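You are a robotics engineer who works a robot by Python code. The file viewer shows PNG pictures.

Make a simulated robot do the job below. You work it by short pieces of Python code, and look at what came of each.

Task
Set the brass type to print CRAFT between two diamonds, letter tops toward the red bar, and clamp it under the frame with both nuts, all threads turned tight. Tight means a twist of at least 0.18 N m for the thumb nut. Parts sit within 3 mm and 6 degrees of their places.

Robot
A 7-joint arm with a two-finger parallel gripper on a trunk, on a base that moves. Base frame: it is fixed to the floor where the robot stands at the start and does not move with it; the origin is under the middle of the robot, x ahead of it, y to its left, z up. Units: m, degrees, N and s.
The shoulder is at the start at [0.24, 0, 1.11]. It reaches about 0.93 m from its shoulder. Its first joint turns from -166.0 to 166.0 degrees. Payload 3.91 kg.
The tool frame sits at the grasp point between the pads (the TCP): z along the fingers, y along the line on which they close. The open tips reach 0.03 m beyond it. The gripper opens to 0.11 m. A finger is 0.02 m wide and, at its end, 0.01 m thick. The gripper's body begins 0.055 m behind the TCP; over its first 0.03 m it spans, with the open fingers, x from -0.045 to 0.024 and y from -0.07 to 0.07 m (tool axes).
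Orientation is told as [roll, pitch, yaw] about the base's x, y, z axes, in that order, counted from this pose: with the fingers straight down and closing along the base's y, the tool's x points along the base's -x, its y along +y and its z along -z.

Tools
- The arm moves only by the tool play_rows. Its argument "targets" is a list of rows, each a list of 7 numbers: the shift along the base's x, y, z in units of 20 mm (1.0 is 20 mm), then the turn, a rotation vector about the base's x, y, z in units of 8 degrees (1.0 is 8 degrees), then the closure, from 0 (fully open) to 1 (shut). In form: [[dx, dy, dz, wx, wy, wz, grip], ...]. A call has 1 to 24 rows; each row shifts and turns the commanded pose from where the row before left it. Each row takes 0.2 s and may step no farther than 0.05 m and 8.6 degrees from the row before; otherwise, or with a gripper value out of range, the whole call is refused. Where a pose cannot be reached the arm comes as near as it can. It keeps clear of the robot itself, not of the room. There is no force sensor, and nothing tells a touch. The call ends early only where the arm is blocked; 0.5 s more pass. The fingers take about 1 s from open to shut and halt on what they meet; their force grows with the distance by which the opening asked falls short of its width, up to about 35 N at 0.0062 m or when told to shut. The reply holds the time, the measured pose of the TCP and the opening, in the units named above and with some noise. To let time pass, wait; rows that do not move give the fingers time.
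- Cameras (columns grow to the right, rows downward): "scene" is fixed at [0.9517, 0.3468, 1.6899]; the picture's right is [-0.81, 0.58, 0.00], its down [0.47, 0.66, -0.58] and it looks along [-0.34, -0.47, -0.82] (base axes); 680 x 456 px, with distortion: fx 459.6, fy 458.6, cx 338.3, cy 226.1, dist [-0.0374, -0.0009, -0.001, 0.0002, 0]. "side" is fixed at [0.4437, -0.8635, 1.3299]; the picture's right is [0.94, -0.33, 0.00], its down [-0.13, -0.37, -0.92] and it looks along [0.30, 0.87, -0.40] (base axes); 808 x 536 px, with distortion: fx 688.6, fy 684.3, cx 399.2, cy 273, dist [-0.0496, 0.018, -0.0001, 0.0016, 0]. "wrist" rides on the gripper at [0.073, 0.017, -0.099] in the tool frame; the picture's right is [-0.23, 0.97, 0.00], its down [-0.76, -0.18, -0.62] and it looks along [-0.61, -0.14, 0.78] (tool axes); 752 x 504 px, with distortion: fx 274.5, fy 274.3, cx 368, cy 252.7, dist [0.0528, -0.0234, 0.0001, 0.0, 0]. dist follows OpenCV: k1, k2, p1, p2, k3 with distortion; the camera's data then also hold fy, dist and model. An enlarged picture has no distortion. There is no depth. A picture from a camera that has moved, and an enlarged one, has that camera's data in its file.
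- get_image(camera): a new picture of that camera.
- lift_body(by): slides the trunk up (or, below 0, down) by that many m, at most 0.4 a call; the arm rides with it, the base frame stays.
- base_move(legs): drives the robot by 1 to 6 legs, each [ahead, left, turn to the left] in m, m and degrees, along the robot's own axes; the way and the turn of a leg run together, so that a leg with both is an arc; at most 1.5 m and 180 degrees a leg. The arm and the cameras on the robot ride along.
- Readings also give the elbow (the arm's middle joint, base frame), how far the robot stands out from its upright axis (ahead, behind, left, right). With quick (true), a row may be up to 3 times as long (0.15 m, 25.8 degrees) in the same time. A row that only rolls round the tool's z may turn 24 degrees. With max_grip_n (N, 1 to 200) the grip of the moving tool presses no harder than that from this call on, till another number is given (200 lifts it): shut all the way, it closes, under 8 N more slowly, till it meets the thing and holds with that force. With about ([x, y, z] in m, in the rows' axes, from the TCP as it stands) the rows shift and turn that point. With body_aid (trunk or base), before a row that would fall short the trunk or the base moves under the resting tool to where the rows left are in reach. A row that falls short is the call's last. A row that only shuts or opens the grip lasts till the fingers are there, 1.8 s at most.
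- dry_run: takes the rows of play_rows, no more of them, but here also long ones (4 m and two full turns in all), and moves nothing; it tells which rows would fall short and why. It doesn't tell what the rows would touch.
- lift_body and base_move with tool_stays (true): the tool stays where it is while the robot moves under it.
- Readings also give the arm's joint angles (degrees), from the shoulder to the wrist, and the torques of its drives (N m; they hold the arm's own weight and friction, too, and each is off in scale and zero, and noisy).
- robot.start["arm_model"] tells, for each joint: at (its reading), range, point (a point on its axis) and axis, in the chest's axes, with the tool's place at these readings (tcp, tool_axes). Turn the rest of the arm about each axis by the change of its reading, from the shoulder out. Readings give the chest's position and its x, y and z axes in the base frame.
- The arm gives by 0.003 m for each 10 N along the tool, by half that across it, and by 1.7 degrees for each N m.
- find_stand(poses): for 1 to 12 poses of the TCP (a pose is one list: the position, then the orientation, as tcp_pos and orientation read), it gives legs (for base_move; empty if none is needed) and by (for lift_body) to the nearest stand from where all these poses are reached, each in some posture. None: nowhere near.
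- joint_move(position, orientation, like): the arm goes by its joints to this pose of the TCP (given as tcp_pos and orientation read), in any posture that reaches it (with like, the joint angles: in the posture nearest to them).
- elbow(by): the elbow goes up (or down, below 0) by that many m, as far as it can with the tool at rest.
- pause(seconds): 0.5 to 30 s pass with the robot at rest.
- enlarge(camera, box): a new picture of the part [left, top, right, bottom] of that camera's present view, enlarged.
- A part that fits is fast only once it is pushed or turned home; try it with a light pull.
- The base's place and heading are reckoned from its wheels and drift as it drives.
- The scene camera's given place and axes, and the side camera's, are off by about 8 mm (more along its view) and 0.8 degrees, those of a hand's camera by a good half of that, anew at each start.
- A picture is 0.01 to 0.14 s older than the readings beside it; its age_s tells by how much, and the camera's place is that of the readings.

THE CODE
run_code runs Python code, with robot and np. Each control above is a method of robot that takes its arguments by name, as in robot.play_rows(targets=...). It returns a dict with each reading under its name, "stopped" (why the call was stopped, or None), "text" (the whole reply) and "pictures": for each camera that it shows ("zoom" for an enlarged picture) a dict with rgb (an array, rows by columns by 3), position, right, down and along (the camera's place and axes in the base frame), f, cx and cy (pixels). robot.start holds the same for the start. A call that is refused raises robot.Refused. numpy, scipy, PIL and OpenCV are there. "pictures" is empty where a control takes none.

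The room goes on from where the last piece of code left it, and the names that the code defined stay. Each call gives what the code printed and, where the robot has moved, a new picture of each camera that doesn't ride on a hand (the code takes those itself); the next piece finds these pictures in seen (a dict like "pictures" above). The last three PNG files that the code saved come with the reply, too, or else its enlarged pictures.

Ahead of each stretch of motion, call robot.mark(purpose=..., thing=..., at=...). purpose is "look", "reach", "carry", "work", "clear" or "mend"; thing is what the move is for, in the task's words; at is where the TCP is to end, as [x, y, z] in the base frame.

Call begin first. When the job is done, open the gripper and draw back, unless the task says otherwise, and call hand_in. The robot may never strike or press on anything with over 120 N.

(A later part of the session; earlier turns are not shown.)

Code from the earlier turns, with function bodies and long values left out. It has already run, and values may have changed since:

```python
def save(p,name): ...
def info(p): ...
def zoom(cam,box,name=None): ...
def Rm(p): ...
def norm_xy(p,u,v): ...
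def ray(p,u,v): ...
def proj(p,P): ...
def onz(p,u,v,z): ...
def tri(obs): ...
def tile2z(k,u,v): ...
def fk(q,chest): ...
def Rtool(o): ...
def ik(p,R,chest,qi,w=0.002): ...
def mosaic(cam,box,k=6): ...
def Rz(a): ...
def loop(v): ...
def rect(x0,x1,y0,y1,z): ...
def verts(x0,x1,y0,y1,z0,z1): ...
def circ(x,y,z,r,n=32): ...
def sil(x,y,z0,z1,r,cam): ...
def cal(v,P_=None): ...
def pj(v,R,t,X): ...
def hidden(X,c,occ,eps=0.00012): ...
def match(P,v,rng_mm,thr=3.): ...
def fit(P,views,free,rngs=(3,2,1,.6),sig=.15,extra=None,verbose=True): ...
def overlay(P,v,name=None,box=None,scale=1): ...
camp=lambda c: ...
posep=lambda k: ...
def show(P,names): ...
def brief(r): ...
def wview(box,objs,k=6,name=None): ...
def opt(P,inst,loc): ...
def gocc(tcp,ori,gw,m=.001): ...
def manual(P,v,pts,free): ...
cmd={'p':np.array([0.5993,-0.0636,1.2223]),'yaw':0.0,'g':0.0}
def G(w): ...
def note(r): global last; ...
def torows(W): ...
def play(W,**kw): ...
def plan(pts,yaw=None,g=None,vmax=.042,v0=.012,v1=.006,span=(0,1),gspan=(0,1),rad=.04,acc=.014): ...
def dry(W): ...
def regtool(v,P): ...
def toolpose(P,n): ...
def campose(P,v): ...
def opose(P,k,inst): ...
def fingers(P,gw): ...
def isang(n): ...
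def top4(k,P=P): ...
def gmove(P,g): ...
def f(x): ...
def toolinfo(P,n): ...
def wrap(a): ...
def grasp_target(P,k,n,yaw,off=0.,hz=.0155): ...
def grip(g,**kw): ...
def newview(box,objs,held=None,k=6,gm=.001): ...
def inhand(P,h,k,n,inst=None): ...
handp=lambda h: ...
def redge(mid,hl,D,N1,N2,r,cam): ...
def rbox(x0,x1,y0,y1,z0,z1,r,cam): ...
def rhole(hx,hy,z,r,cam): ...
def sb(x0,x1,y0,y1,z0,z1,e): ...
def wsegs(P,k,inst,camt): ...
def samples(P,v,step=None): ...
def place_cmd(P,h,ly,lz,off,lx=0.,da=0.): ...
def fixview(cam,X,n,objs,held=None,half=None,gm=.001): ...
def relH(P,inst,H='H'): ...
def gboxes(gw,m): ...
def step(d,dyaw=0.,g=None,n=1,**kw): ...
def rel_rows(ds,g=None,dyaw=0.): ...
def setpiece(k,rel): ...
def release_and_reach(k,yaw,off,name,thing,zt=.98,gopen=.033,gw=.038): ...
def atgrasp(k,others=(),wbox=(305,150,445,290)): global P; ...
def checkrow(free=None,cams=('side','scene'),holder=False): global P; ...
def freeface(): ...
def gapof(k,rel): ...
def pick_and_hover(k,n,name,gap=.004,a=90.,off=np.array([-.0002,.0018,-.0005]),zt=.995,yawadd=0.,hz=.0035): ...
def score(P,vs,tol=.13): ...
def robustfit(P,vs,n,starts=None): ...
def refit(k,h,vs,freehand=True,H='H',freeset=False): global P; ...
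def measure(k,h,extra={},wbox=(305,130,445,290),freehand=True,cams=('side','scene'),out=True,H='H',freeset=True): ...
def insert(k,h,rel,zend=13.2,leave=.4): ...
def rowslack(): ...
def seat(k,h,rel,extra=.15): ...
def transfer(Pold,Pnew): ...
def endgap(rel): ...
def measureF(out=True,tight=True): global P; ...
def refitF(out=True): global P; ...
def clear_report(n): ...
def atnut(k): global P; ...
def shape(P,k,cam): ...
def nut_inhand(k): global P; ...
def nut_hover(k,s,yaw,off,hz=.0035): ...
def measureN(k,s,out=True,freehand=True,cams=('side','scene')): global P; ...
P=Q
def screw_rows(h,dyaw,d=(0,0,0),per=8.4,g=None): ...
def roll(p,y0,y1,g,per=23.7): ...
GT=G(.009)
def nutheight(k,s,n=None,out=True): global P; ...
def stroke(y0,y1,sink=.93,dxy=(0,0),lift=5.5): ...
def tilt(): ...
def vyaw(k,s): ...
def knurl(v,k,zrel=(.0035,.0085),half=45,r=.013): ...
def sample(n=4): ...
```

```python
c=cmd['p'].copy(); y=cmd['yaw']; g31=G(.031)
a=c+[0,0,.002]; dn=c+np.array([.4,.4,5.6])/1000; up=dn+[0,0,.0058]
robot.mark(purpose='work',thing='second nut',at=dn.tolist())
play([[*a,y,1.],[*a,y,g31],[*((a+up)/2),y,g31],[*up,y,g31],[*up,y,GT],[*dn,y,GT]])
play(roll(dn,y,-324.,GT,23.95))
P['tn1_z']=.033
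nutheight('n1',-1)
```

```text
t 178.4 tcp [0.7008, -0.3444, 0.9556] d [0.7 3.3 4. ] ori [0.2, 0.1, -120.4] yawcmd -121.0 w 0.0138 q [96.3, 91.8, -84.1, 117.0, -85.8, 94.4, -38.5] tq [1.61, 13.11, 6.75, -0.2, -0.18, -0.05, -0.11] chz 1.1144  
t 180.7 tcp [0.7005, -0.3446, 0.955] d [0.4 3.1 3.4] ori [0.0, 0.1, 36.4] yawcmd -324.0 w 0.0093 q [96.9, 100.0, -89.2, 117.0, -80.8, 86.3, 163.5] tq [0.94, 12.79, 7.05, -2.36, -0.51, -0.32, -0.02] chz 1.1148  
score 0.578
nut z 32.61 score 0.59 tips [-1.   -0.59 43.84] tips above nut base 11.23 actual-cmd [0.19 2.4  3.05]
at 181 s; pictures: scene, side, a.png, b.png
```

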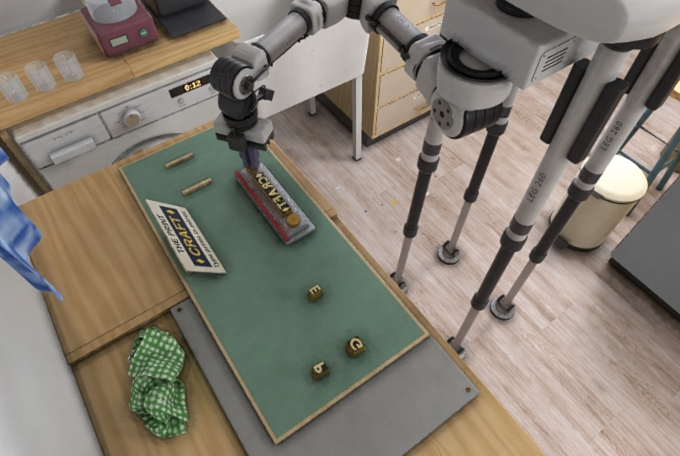

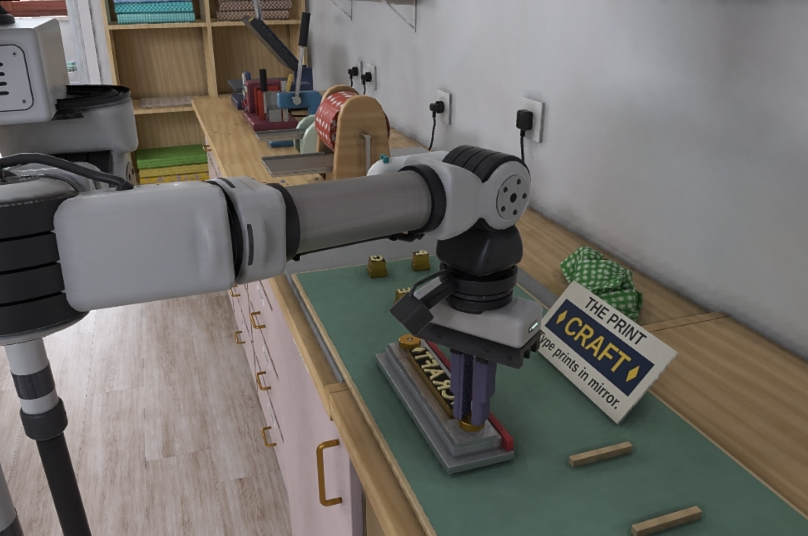

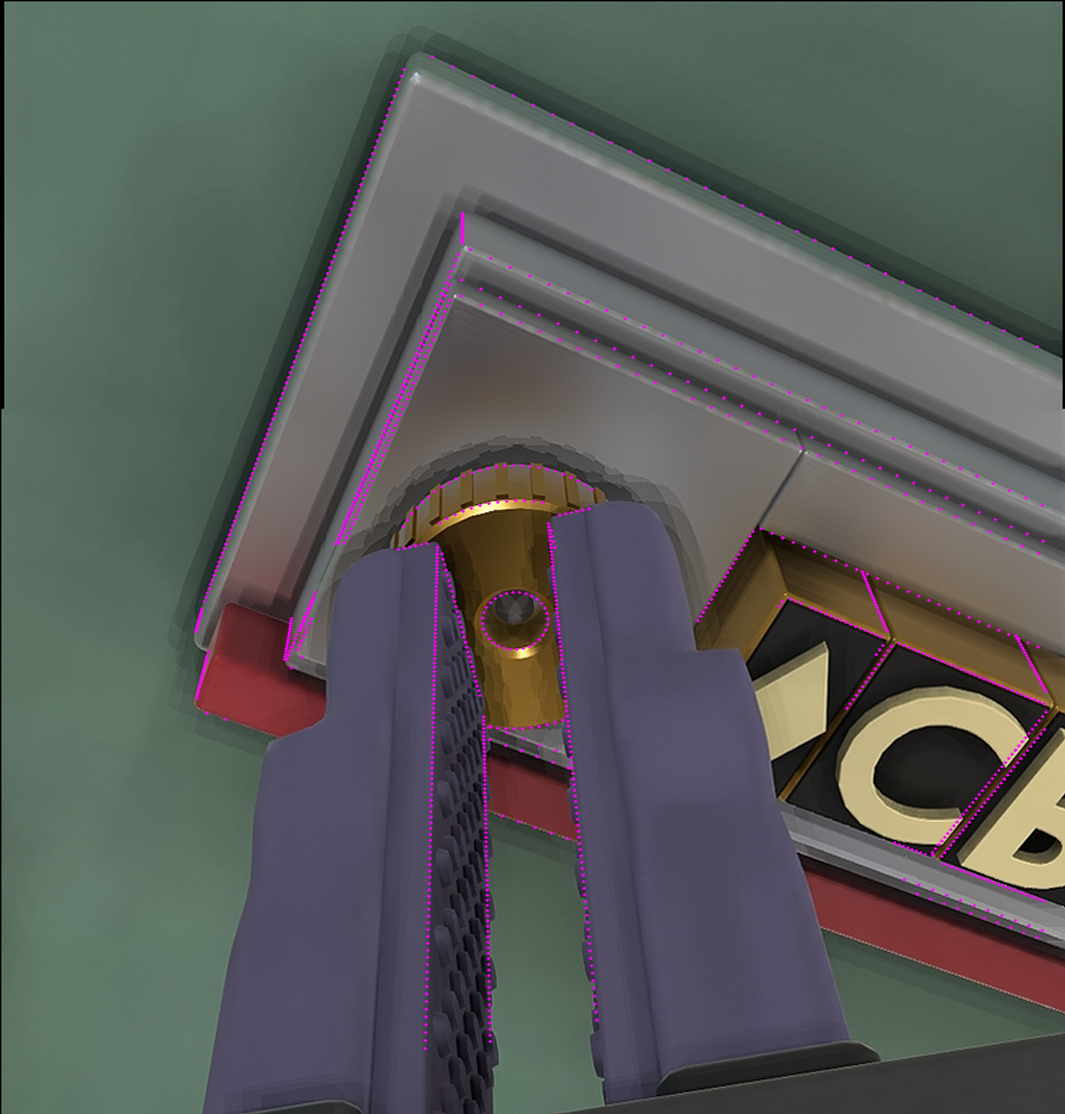

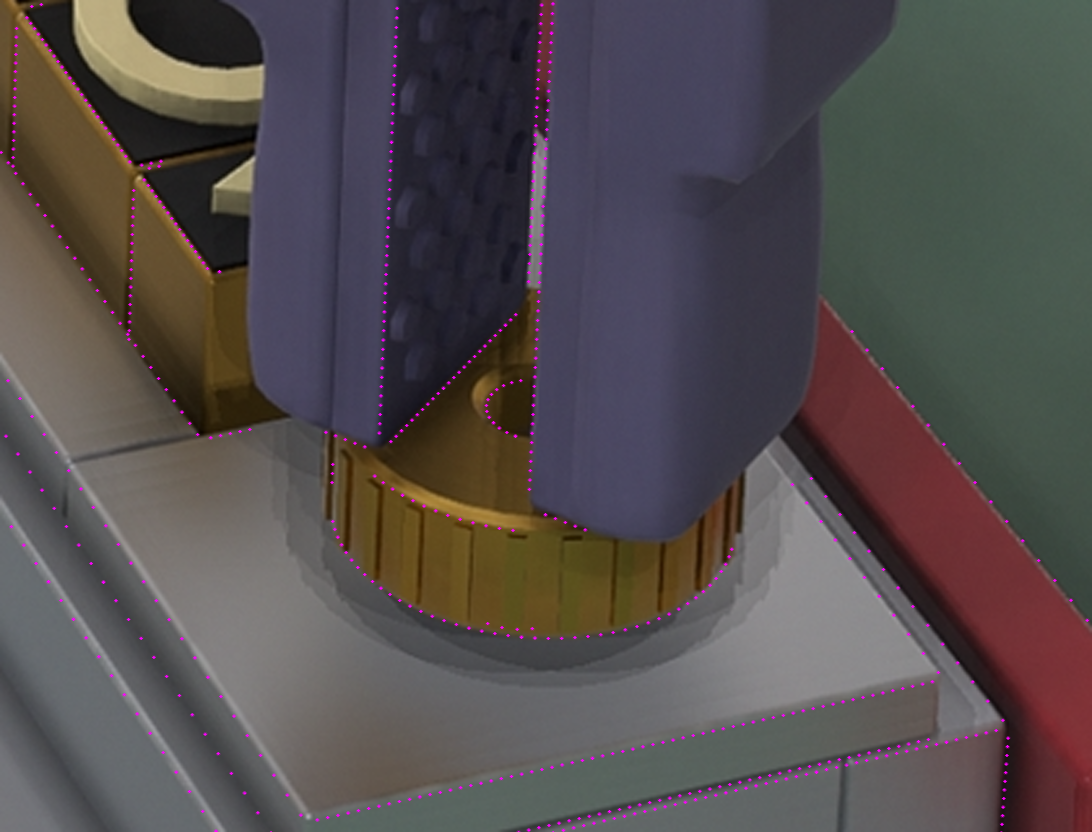

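```python
robot.mark(purpose='work',thing='second nut',at=(cmd['p']-[0,0,.0019]).tolist())
stroke(6.,-326.,sink=.93,dxy=(.7,.3))
nutheight('n1',-1,out=False)
stroke(6.,-326.,sink=.93)
nutheight('n1',-1)
```

```text
t 184.2 tcp [0.7007, -0.3438, 0.956] d [-0.1  3.6  5.3] ori [-0.1, -0.2, 6.5] yawcmd 6.0 w 0.0092 q [95.9, 89.3, -81.4, 117.0, -86.9, 97.8, -165.1] tq [1.57, 11.72, 5.8, -0.58, -0.09, 0.12, -0.11] chz 1.1065  
t 187.5 tcp [0.7011, -0.3443, 0.9538] d [0.3 3.1 3.1] ori [-0.2, 0.0, 34.5] yawcmd -326.0 w 0.0091 q [97.0, 101.9, -89.3, 117.1, -79.3, 85.1, 165.3] tq [0.99, 11.89, 5.3, -0.88, -0.15, 0.06, -0.06] chz 1.107  
score 0.565
nut z 31.74 score 0.56 tips [-0.26  0.08 42.97] tips above nut base 11.23 actual-cmd [0.14 2.75 3.11]
t 191.1 tcp [0.7014, -0.3445, 0.9538] d [0.6 2.9 4. ] ori [-0.2, 0.0, 6.7] yawcmd 6.0 w 0.0091 q [95.7, 89.0, -80.9, 116.8, -86.9, 98.6, -165.3] tq [0.91, 12.57, 6.54, -0.45, -0.06, -0.17, -0.03] chz 1.1035  
t 194.4 tcp [0.7008, -0.3442, 0.9543] d [-0.   3.2  4.5] ori [-0.1, 0.2, 34.6] yawcmd -326.0 w 0.0093 q [96.7, 99.2, -88.0, 116.8, -80.9, 87.8, 165.6] tq [0.73, 12.89, 6.8, -2.0, -0.41, -0.35, -0.07] chz 1.1073  
score 0.582
nut z 30.87 score 0.6 tips [-0.3  -0.43 42.12] tips above nut base 11.26 actual-cmd [0.21 2.27 3.19]
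at 194 s; pictures: scene, side, a.png, b.png
```

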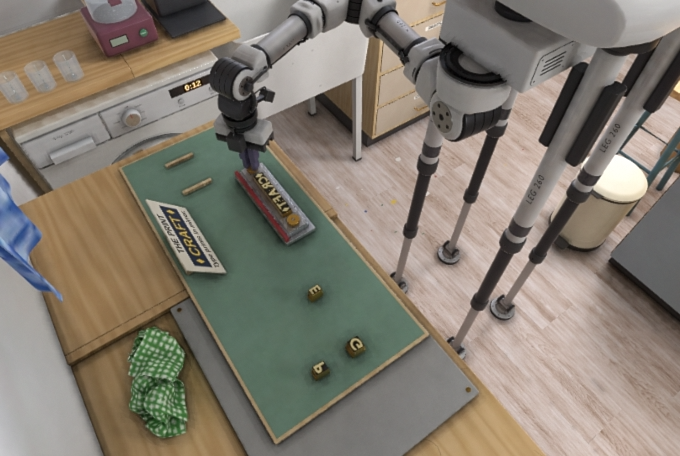

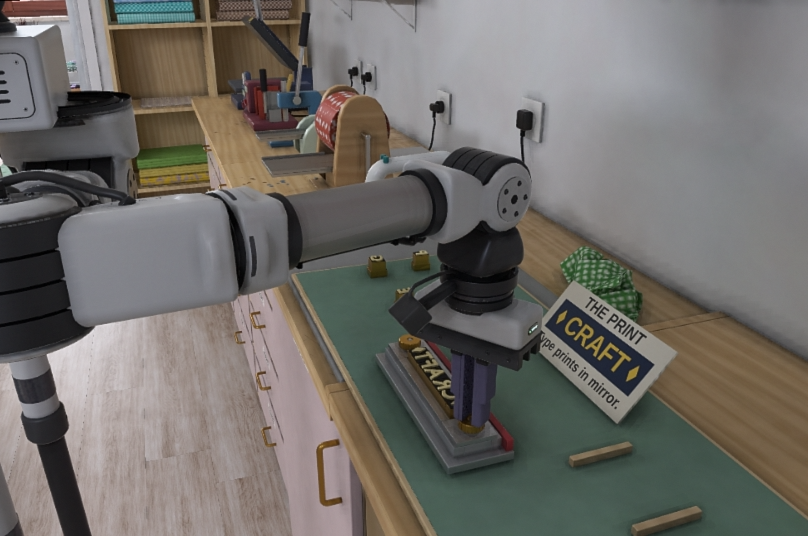

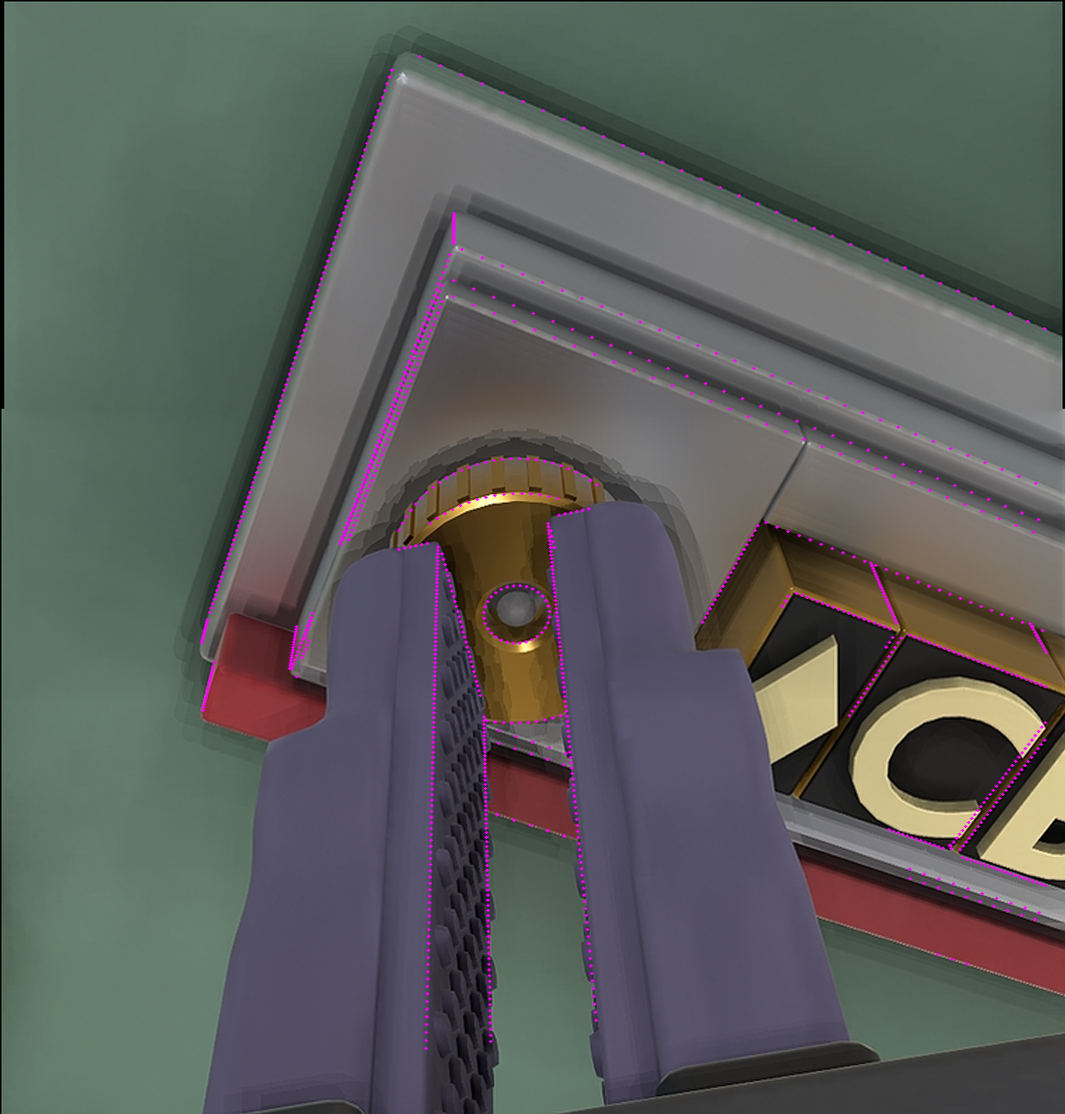

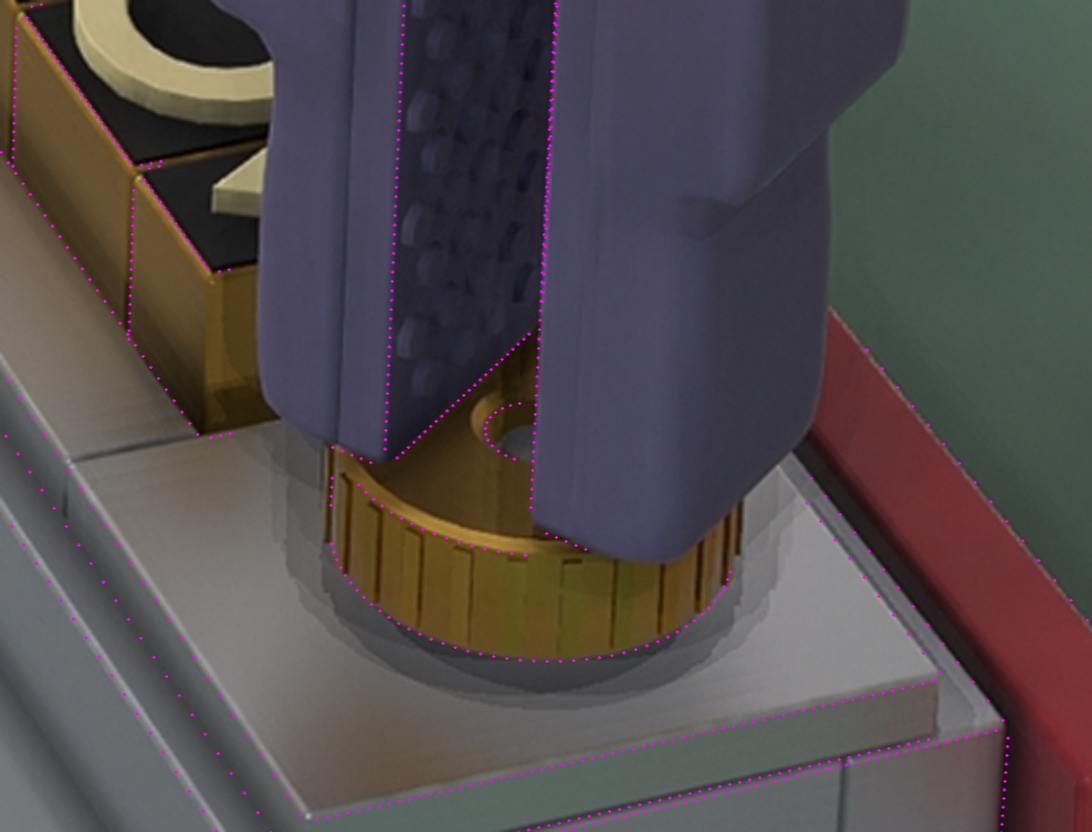

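```python
robot.mark(purpose='work',thing='second nut',at=(cmd['p']-[0,0,.0016]).tolist())
stroke(7.,-327.,sink=.9)
nutheight('n1',-1,out=False)
stroke(7.,-240.,sink=.7)
nutheight('n1',-1)
print(np.round(knurl(measure.vs[0],'n1',half=30)[2]%15,1))
```

```text
t 197.9 tcp [0.7006, -0.344, 0.9542] d [-0.2  3.4  5.3] ori [-0.1, 0.0, 7.8] yawcmd 7.0 w 0.0087 q [95.8, 88.5, -80.7, 116.8, -87.2, 98.9, -166.6] tq [0.27, 11.83, 5.83, -0.56, -0.21, -0.12, -0.12] chz 1.1034  
t 201.1 tcp [0.7008, -0.3449, 0.9543] d [-0.   2.5  5.4] ori [0.0, 0.0, 33.4] yawcmd -327.0 w 0.0086 q [96.7, 95.8, -86.2, 117.0, -83.2, 90.8, 167.3] tq [1.23, 12.92, 6.46, -1.11, -0.05, -0.01, -0.02] chz 1.1086  
score 0.521
nut z 30.0 score 0.47 tips [-0.41 -0.1  41.25] tips above nut base 11.26 actual-cmd [0.15 2.48 3.22]
t 204.7 tcp [0.701, -0.3451, 0.9543] d [0.2 2.3 6.1] ori [0.0, -0.2, 7.5] yawcmd 7.0 w 0.0087 q [96.1, 89.6, -81.9, 117.0, -86.7, 97.2, -166.5] tq [0.68, 12.87, 6.44, -0.76, -0.16, 0.03, -0.04] chz 1.1074  
t 207.4 tcp [0.7021, -0.3444, 0.9512] d [1.3 3.  3. ] ori [-0.1, 0.2, 120.6] yawcmd -240.0 w 0.0087 q [96.7, 96.4, -86.7, 117.1, -82.9, 89.9, 80.1] tq [1.14, 12.66, 6.66, -0.61, -0.07, -0.12, -0.02] chz 1.1081  
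score 0.556
nut z 29.46 score 0.55 tips [-0.14  0.21 40.23] tips above nut base 10.77 actual-cmd [0.22 2.91 2.9 ]
[14.  10.2 14.2  9.8 12.8  9.4 14.2]
at 207 s; pictures: scene, side, a.png, b.png
```

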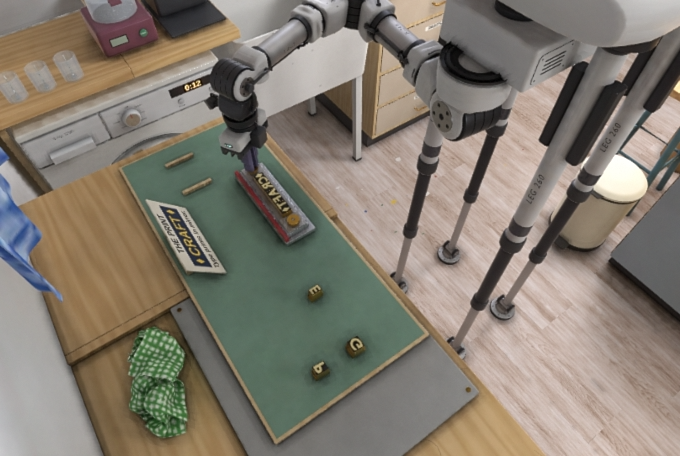

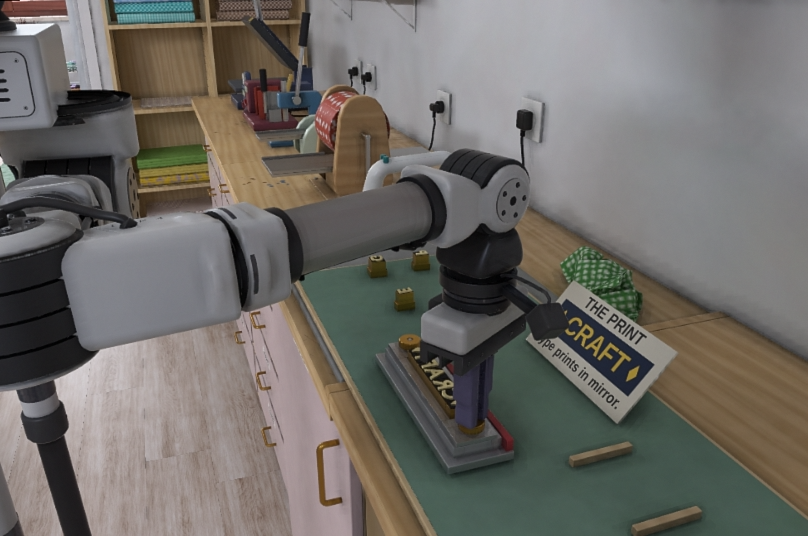

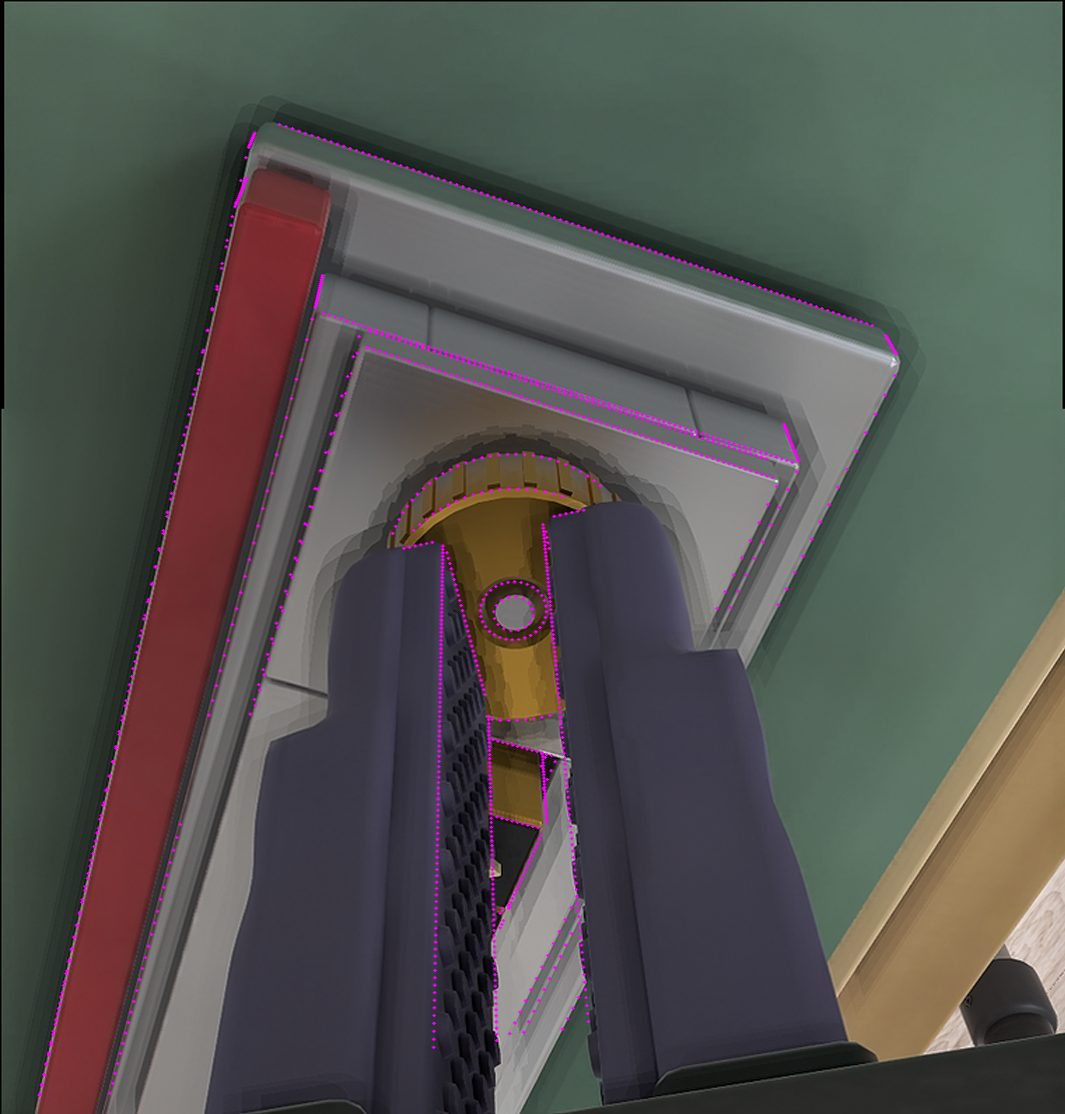

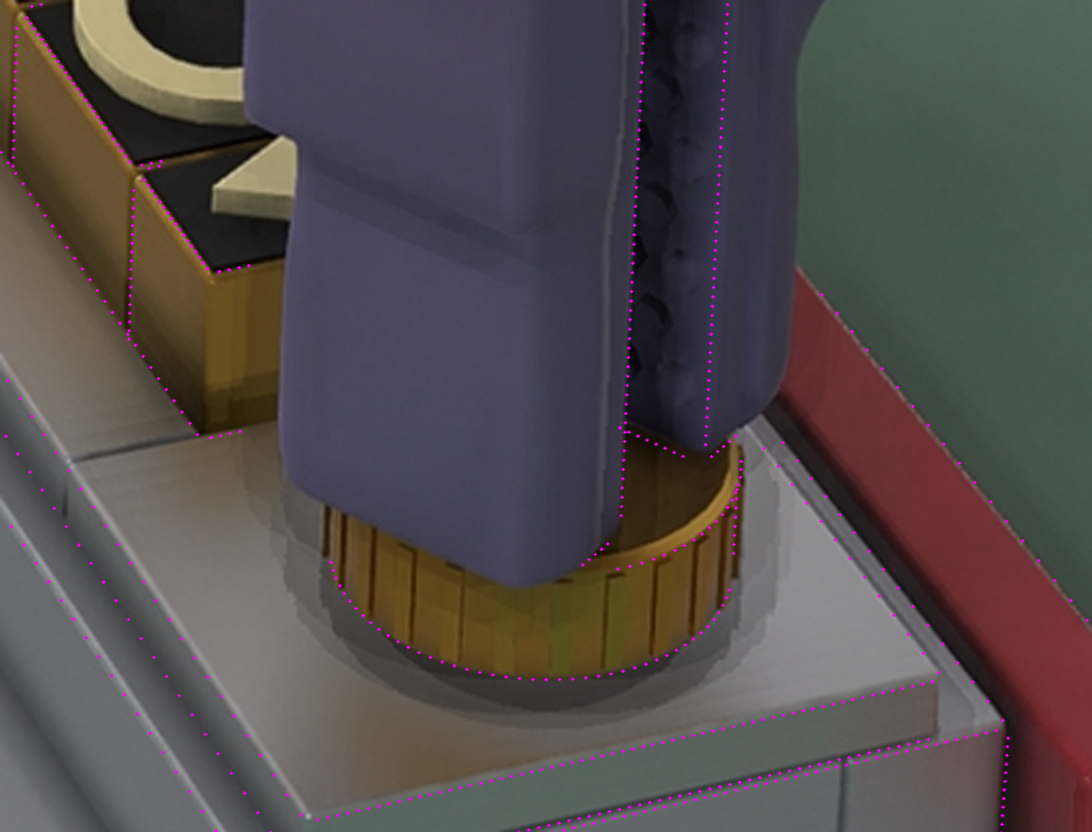

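```python
c=cmd['p'].copy(); y=cmd['yaw']; up=c+[0,0,.0052]; dn=c+np.array([.1,-.2,-4.2])/1000; g32=G(.032)
robot.mark(purpose='reach',thing='second nut',at=dn.tolist())
play([[*up,y,GT],[*up,y,g32],[*((up+dn)/2),y,g32],[*dn,y,g32]],max_grip_n=200)
vyaw('n1',-1); print(np.round(knurl(measure.vs[0],'n1')[2]%15,1))
```

```text
t 208.9 tcp [0.7013, -0.3455, 0.9435] d [ 0.4  2.1 -0.5] ori [-0.1, 0.2, 120.6] yawcmd -240.0 w 0.0318 q [96.7, 96.1, -87.5, 117.3, -83.6, 89.4, 80.2] tq [1.36, 13.46, 8.5, -0.69, -0.2, -0.02, -0.05] chz 1.1081  
score 0.548
nut z 29.29 score 0.56 tips [ 0.35  0.1  33.82] tips above nut base 4.53 actual-cmd [0.64 2.9  0.68]
vision yaw lag 0.46 tq7 -0.05
[13.2 13.6 14.   9.6 12.8  9.2 14.   9.4 14.8]
at 209 s; pictures: scene, side, a.png, b.png
```

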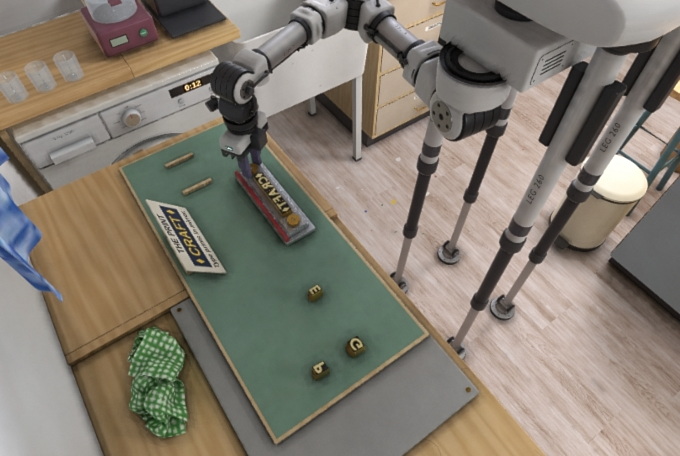

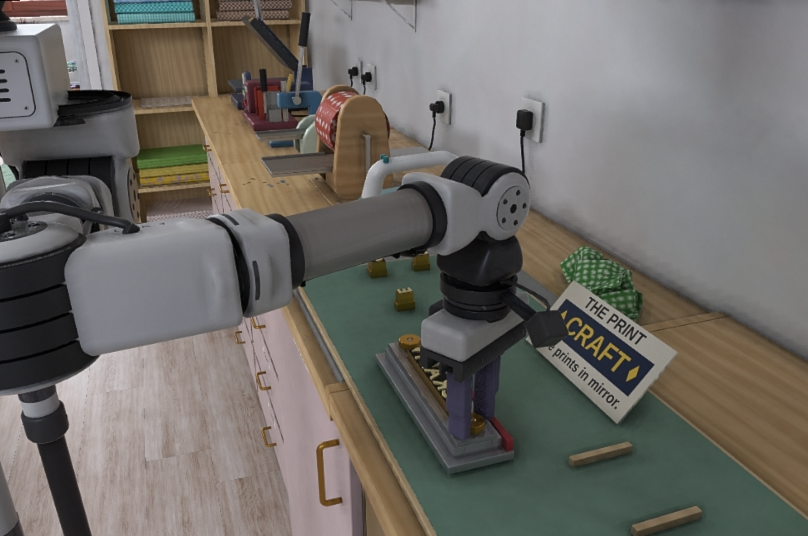

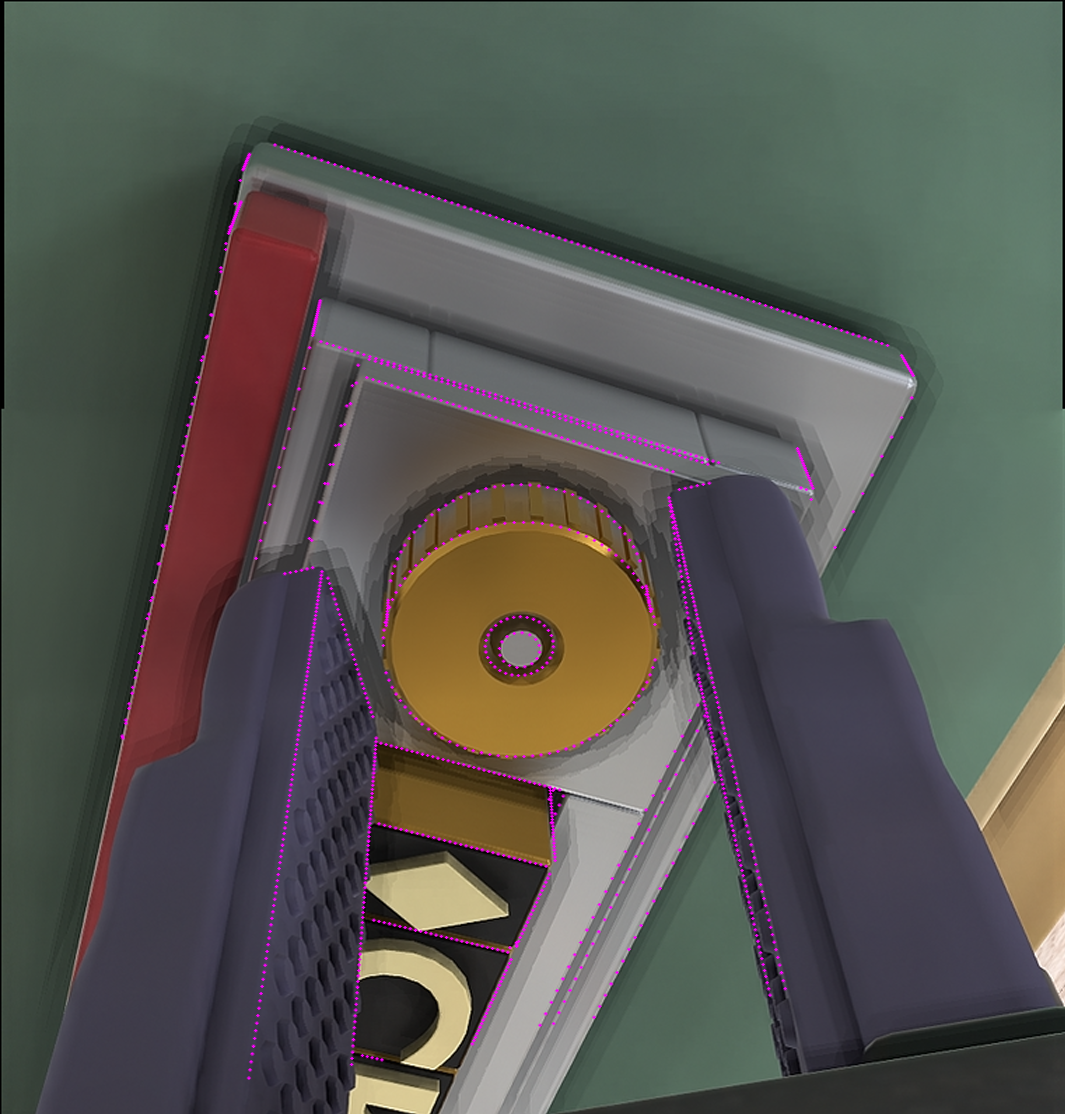

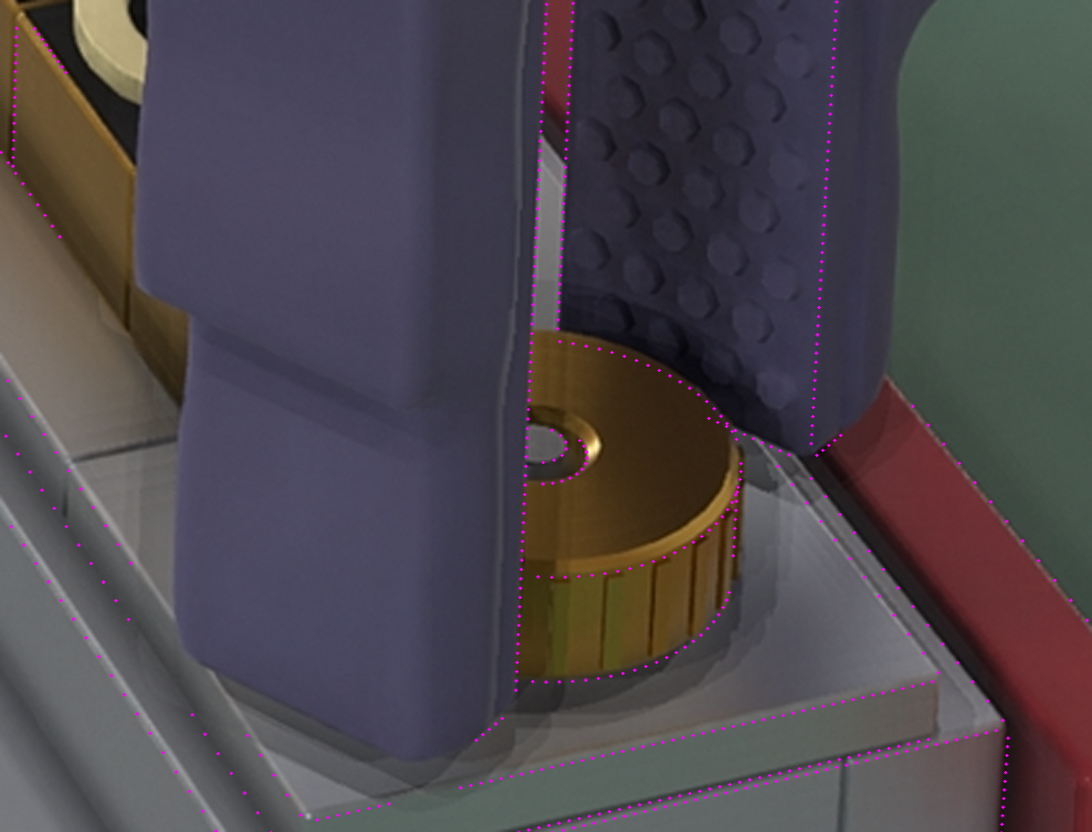

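```python
robot.mark(purpose='work',thing='second nut',at=(cmd['p']-[0,0,.0012]).tolist())
play(rel_rows([(-.2,0,-1.2)])+rel_rows([(-.2,0,-1.2)],g=1.))
play(screw_rows(None,-32.,per=8.))
vyaw('n1',-1); print(np.round(knurl(measure.vs[0],'n1')[2]%15,1))
```

```text
t 209.6 tcp [0.7006, -0.3438, 0.9438] d [-0.1  3.8  1. ] ori [0.0, 0.2, 120.5] yawcmd -240.0 w 0.0253 q [96.7, 96.0, -87.6, 117.3, -83.7, 89.3, 80.2] tq [1.16, 13.59, 8.95, -1.24, -0.04, -0.2, -0.11] chz 1.1081  
t 210.8 tcp [0.7007, -0.3437, 0.9437] d [-0.   3.9  0.9] ori [0.0, 0.2, 88.6] yawcmd -272.0 w 0.0253 q [96.7, 97.8, -88.7, 117.2, -82.7, 87.7, 112.0] tq [0.95, 13.14, 7.72, -1.14, -0.09, -0.07, -0.09] chz 1.1082  
score 0.548
nut z 29.21 score 0.53 tips [-0.03 -0.01 32.41] tips above nut base 3.2 actual-cmd [0.52 2.83 0.47]
vision yaw lag 1.46 tq7 -0.09
[ 7.2 12.6  8.  13.  13.4 12.   8.6  8.8 14.4]
at 211 s; pictures: scene, side, a.png, b.png
```

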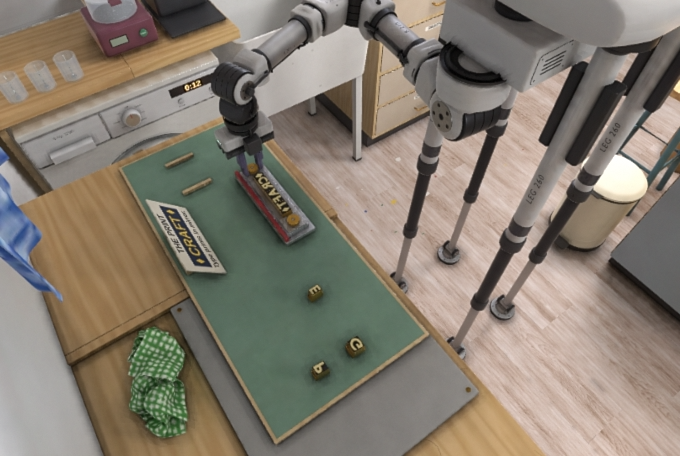

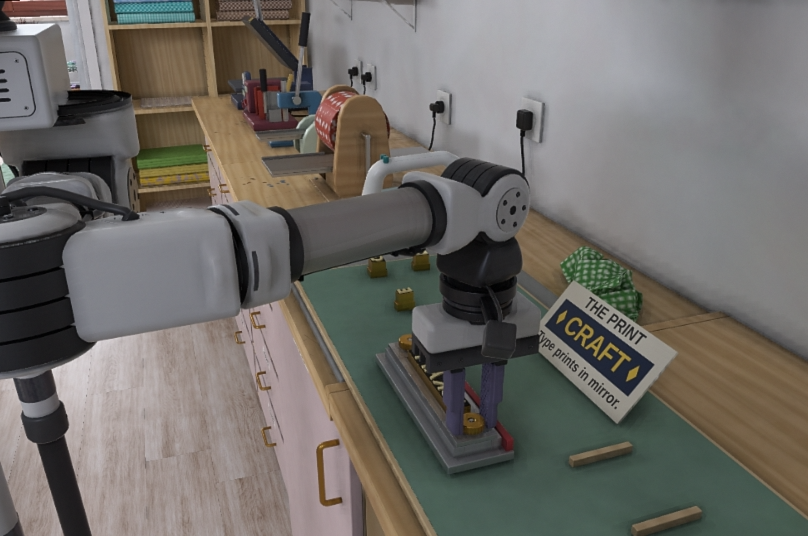

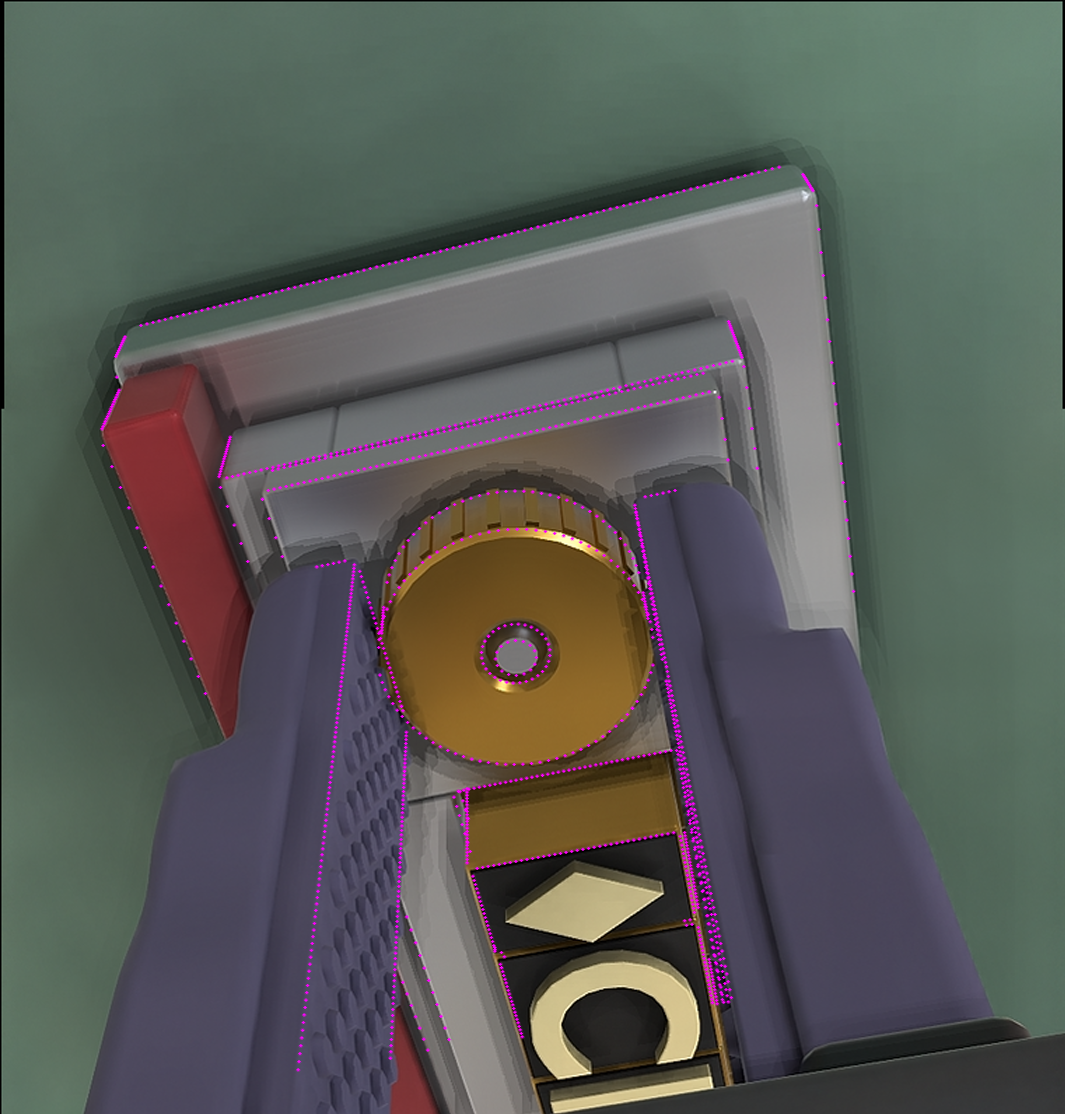

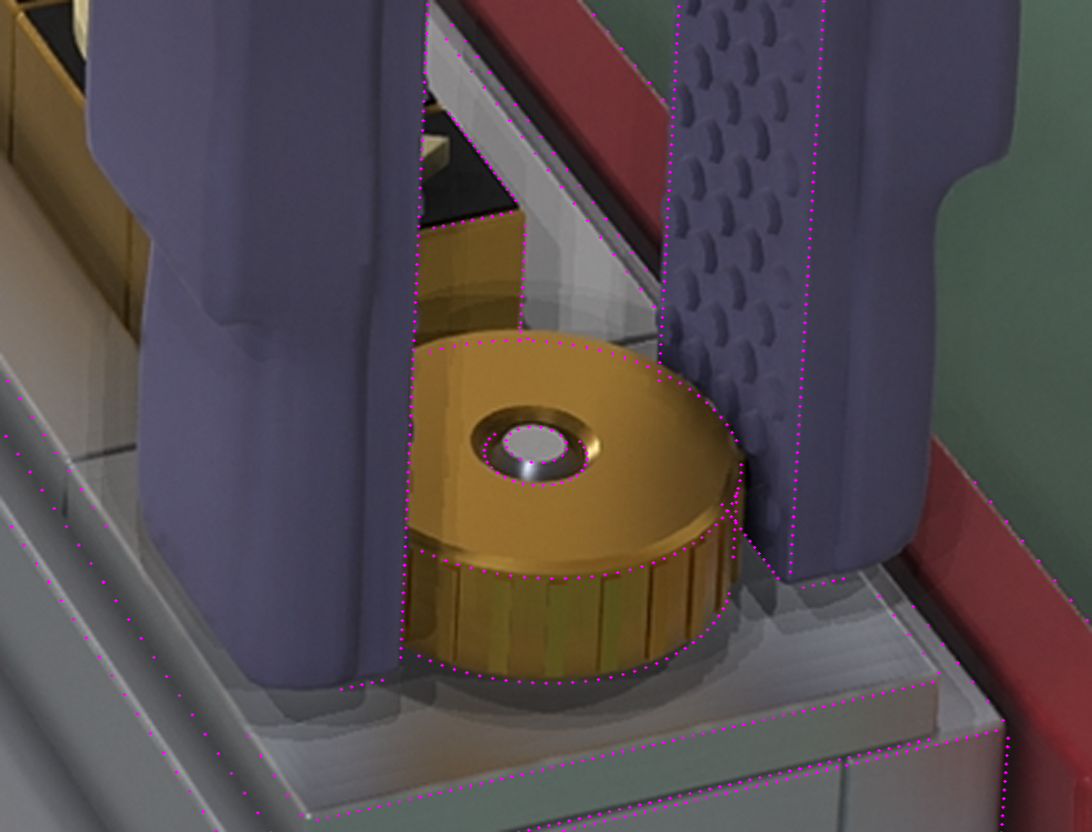

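```python
play(screw_rows(None,-30.,per=7.5))
vyaw('n1',-1); print(np.round(knurl(measure.vs[0],'n1')[2]%15,1))
```

```text
t 211.9 tcp [0.7008, -0.3437, 0.9437] d [0.1 3.9 0.9] ori [0.0, 0.2, 59.1] yawcmd -302.0 w 0.0253 q [96.7, 99.8, -89.0, 117.1, -81.0, 86.6, 141.1] tq [1.47, 13.53, 8.35, -1.77, 0.03, -0.05, 0.12] chz 1.1033  
score 0.563
nut z 29.2 score 0.47 tips [-0.1  -0.01 32.27] tips above nut base 3.08 actual-cmd [0.47 2.9  0.34]
vision yaw lag 1.49 tq7 0.12
[12.4  7.8 12.8  8.6 13.   8.6 11.8  8.4 13.2  8.8 14.2]
at 212 s; pictures: scene, side, a.png, b.png
```

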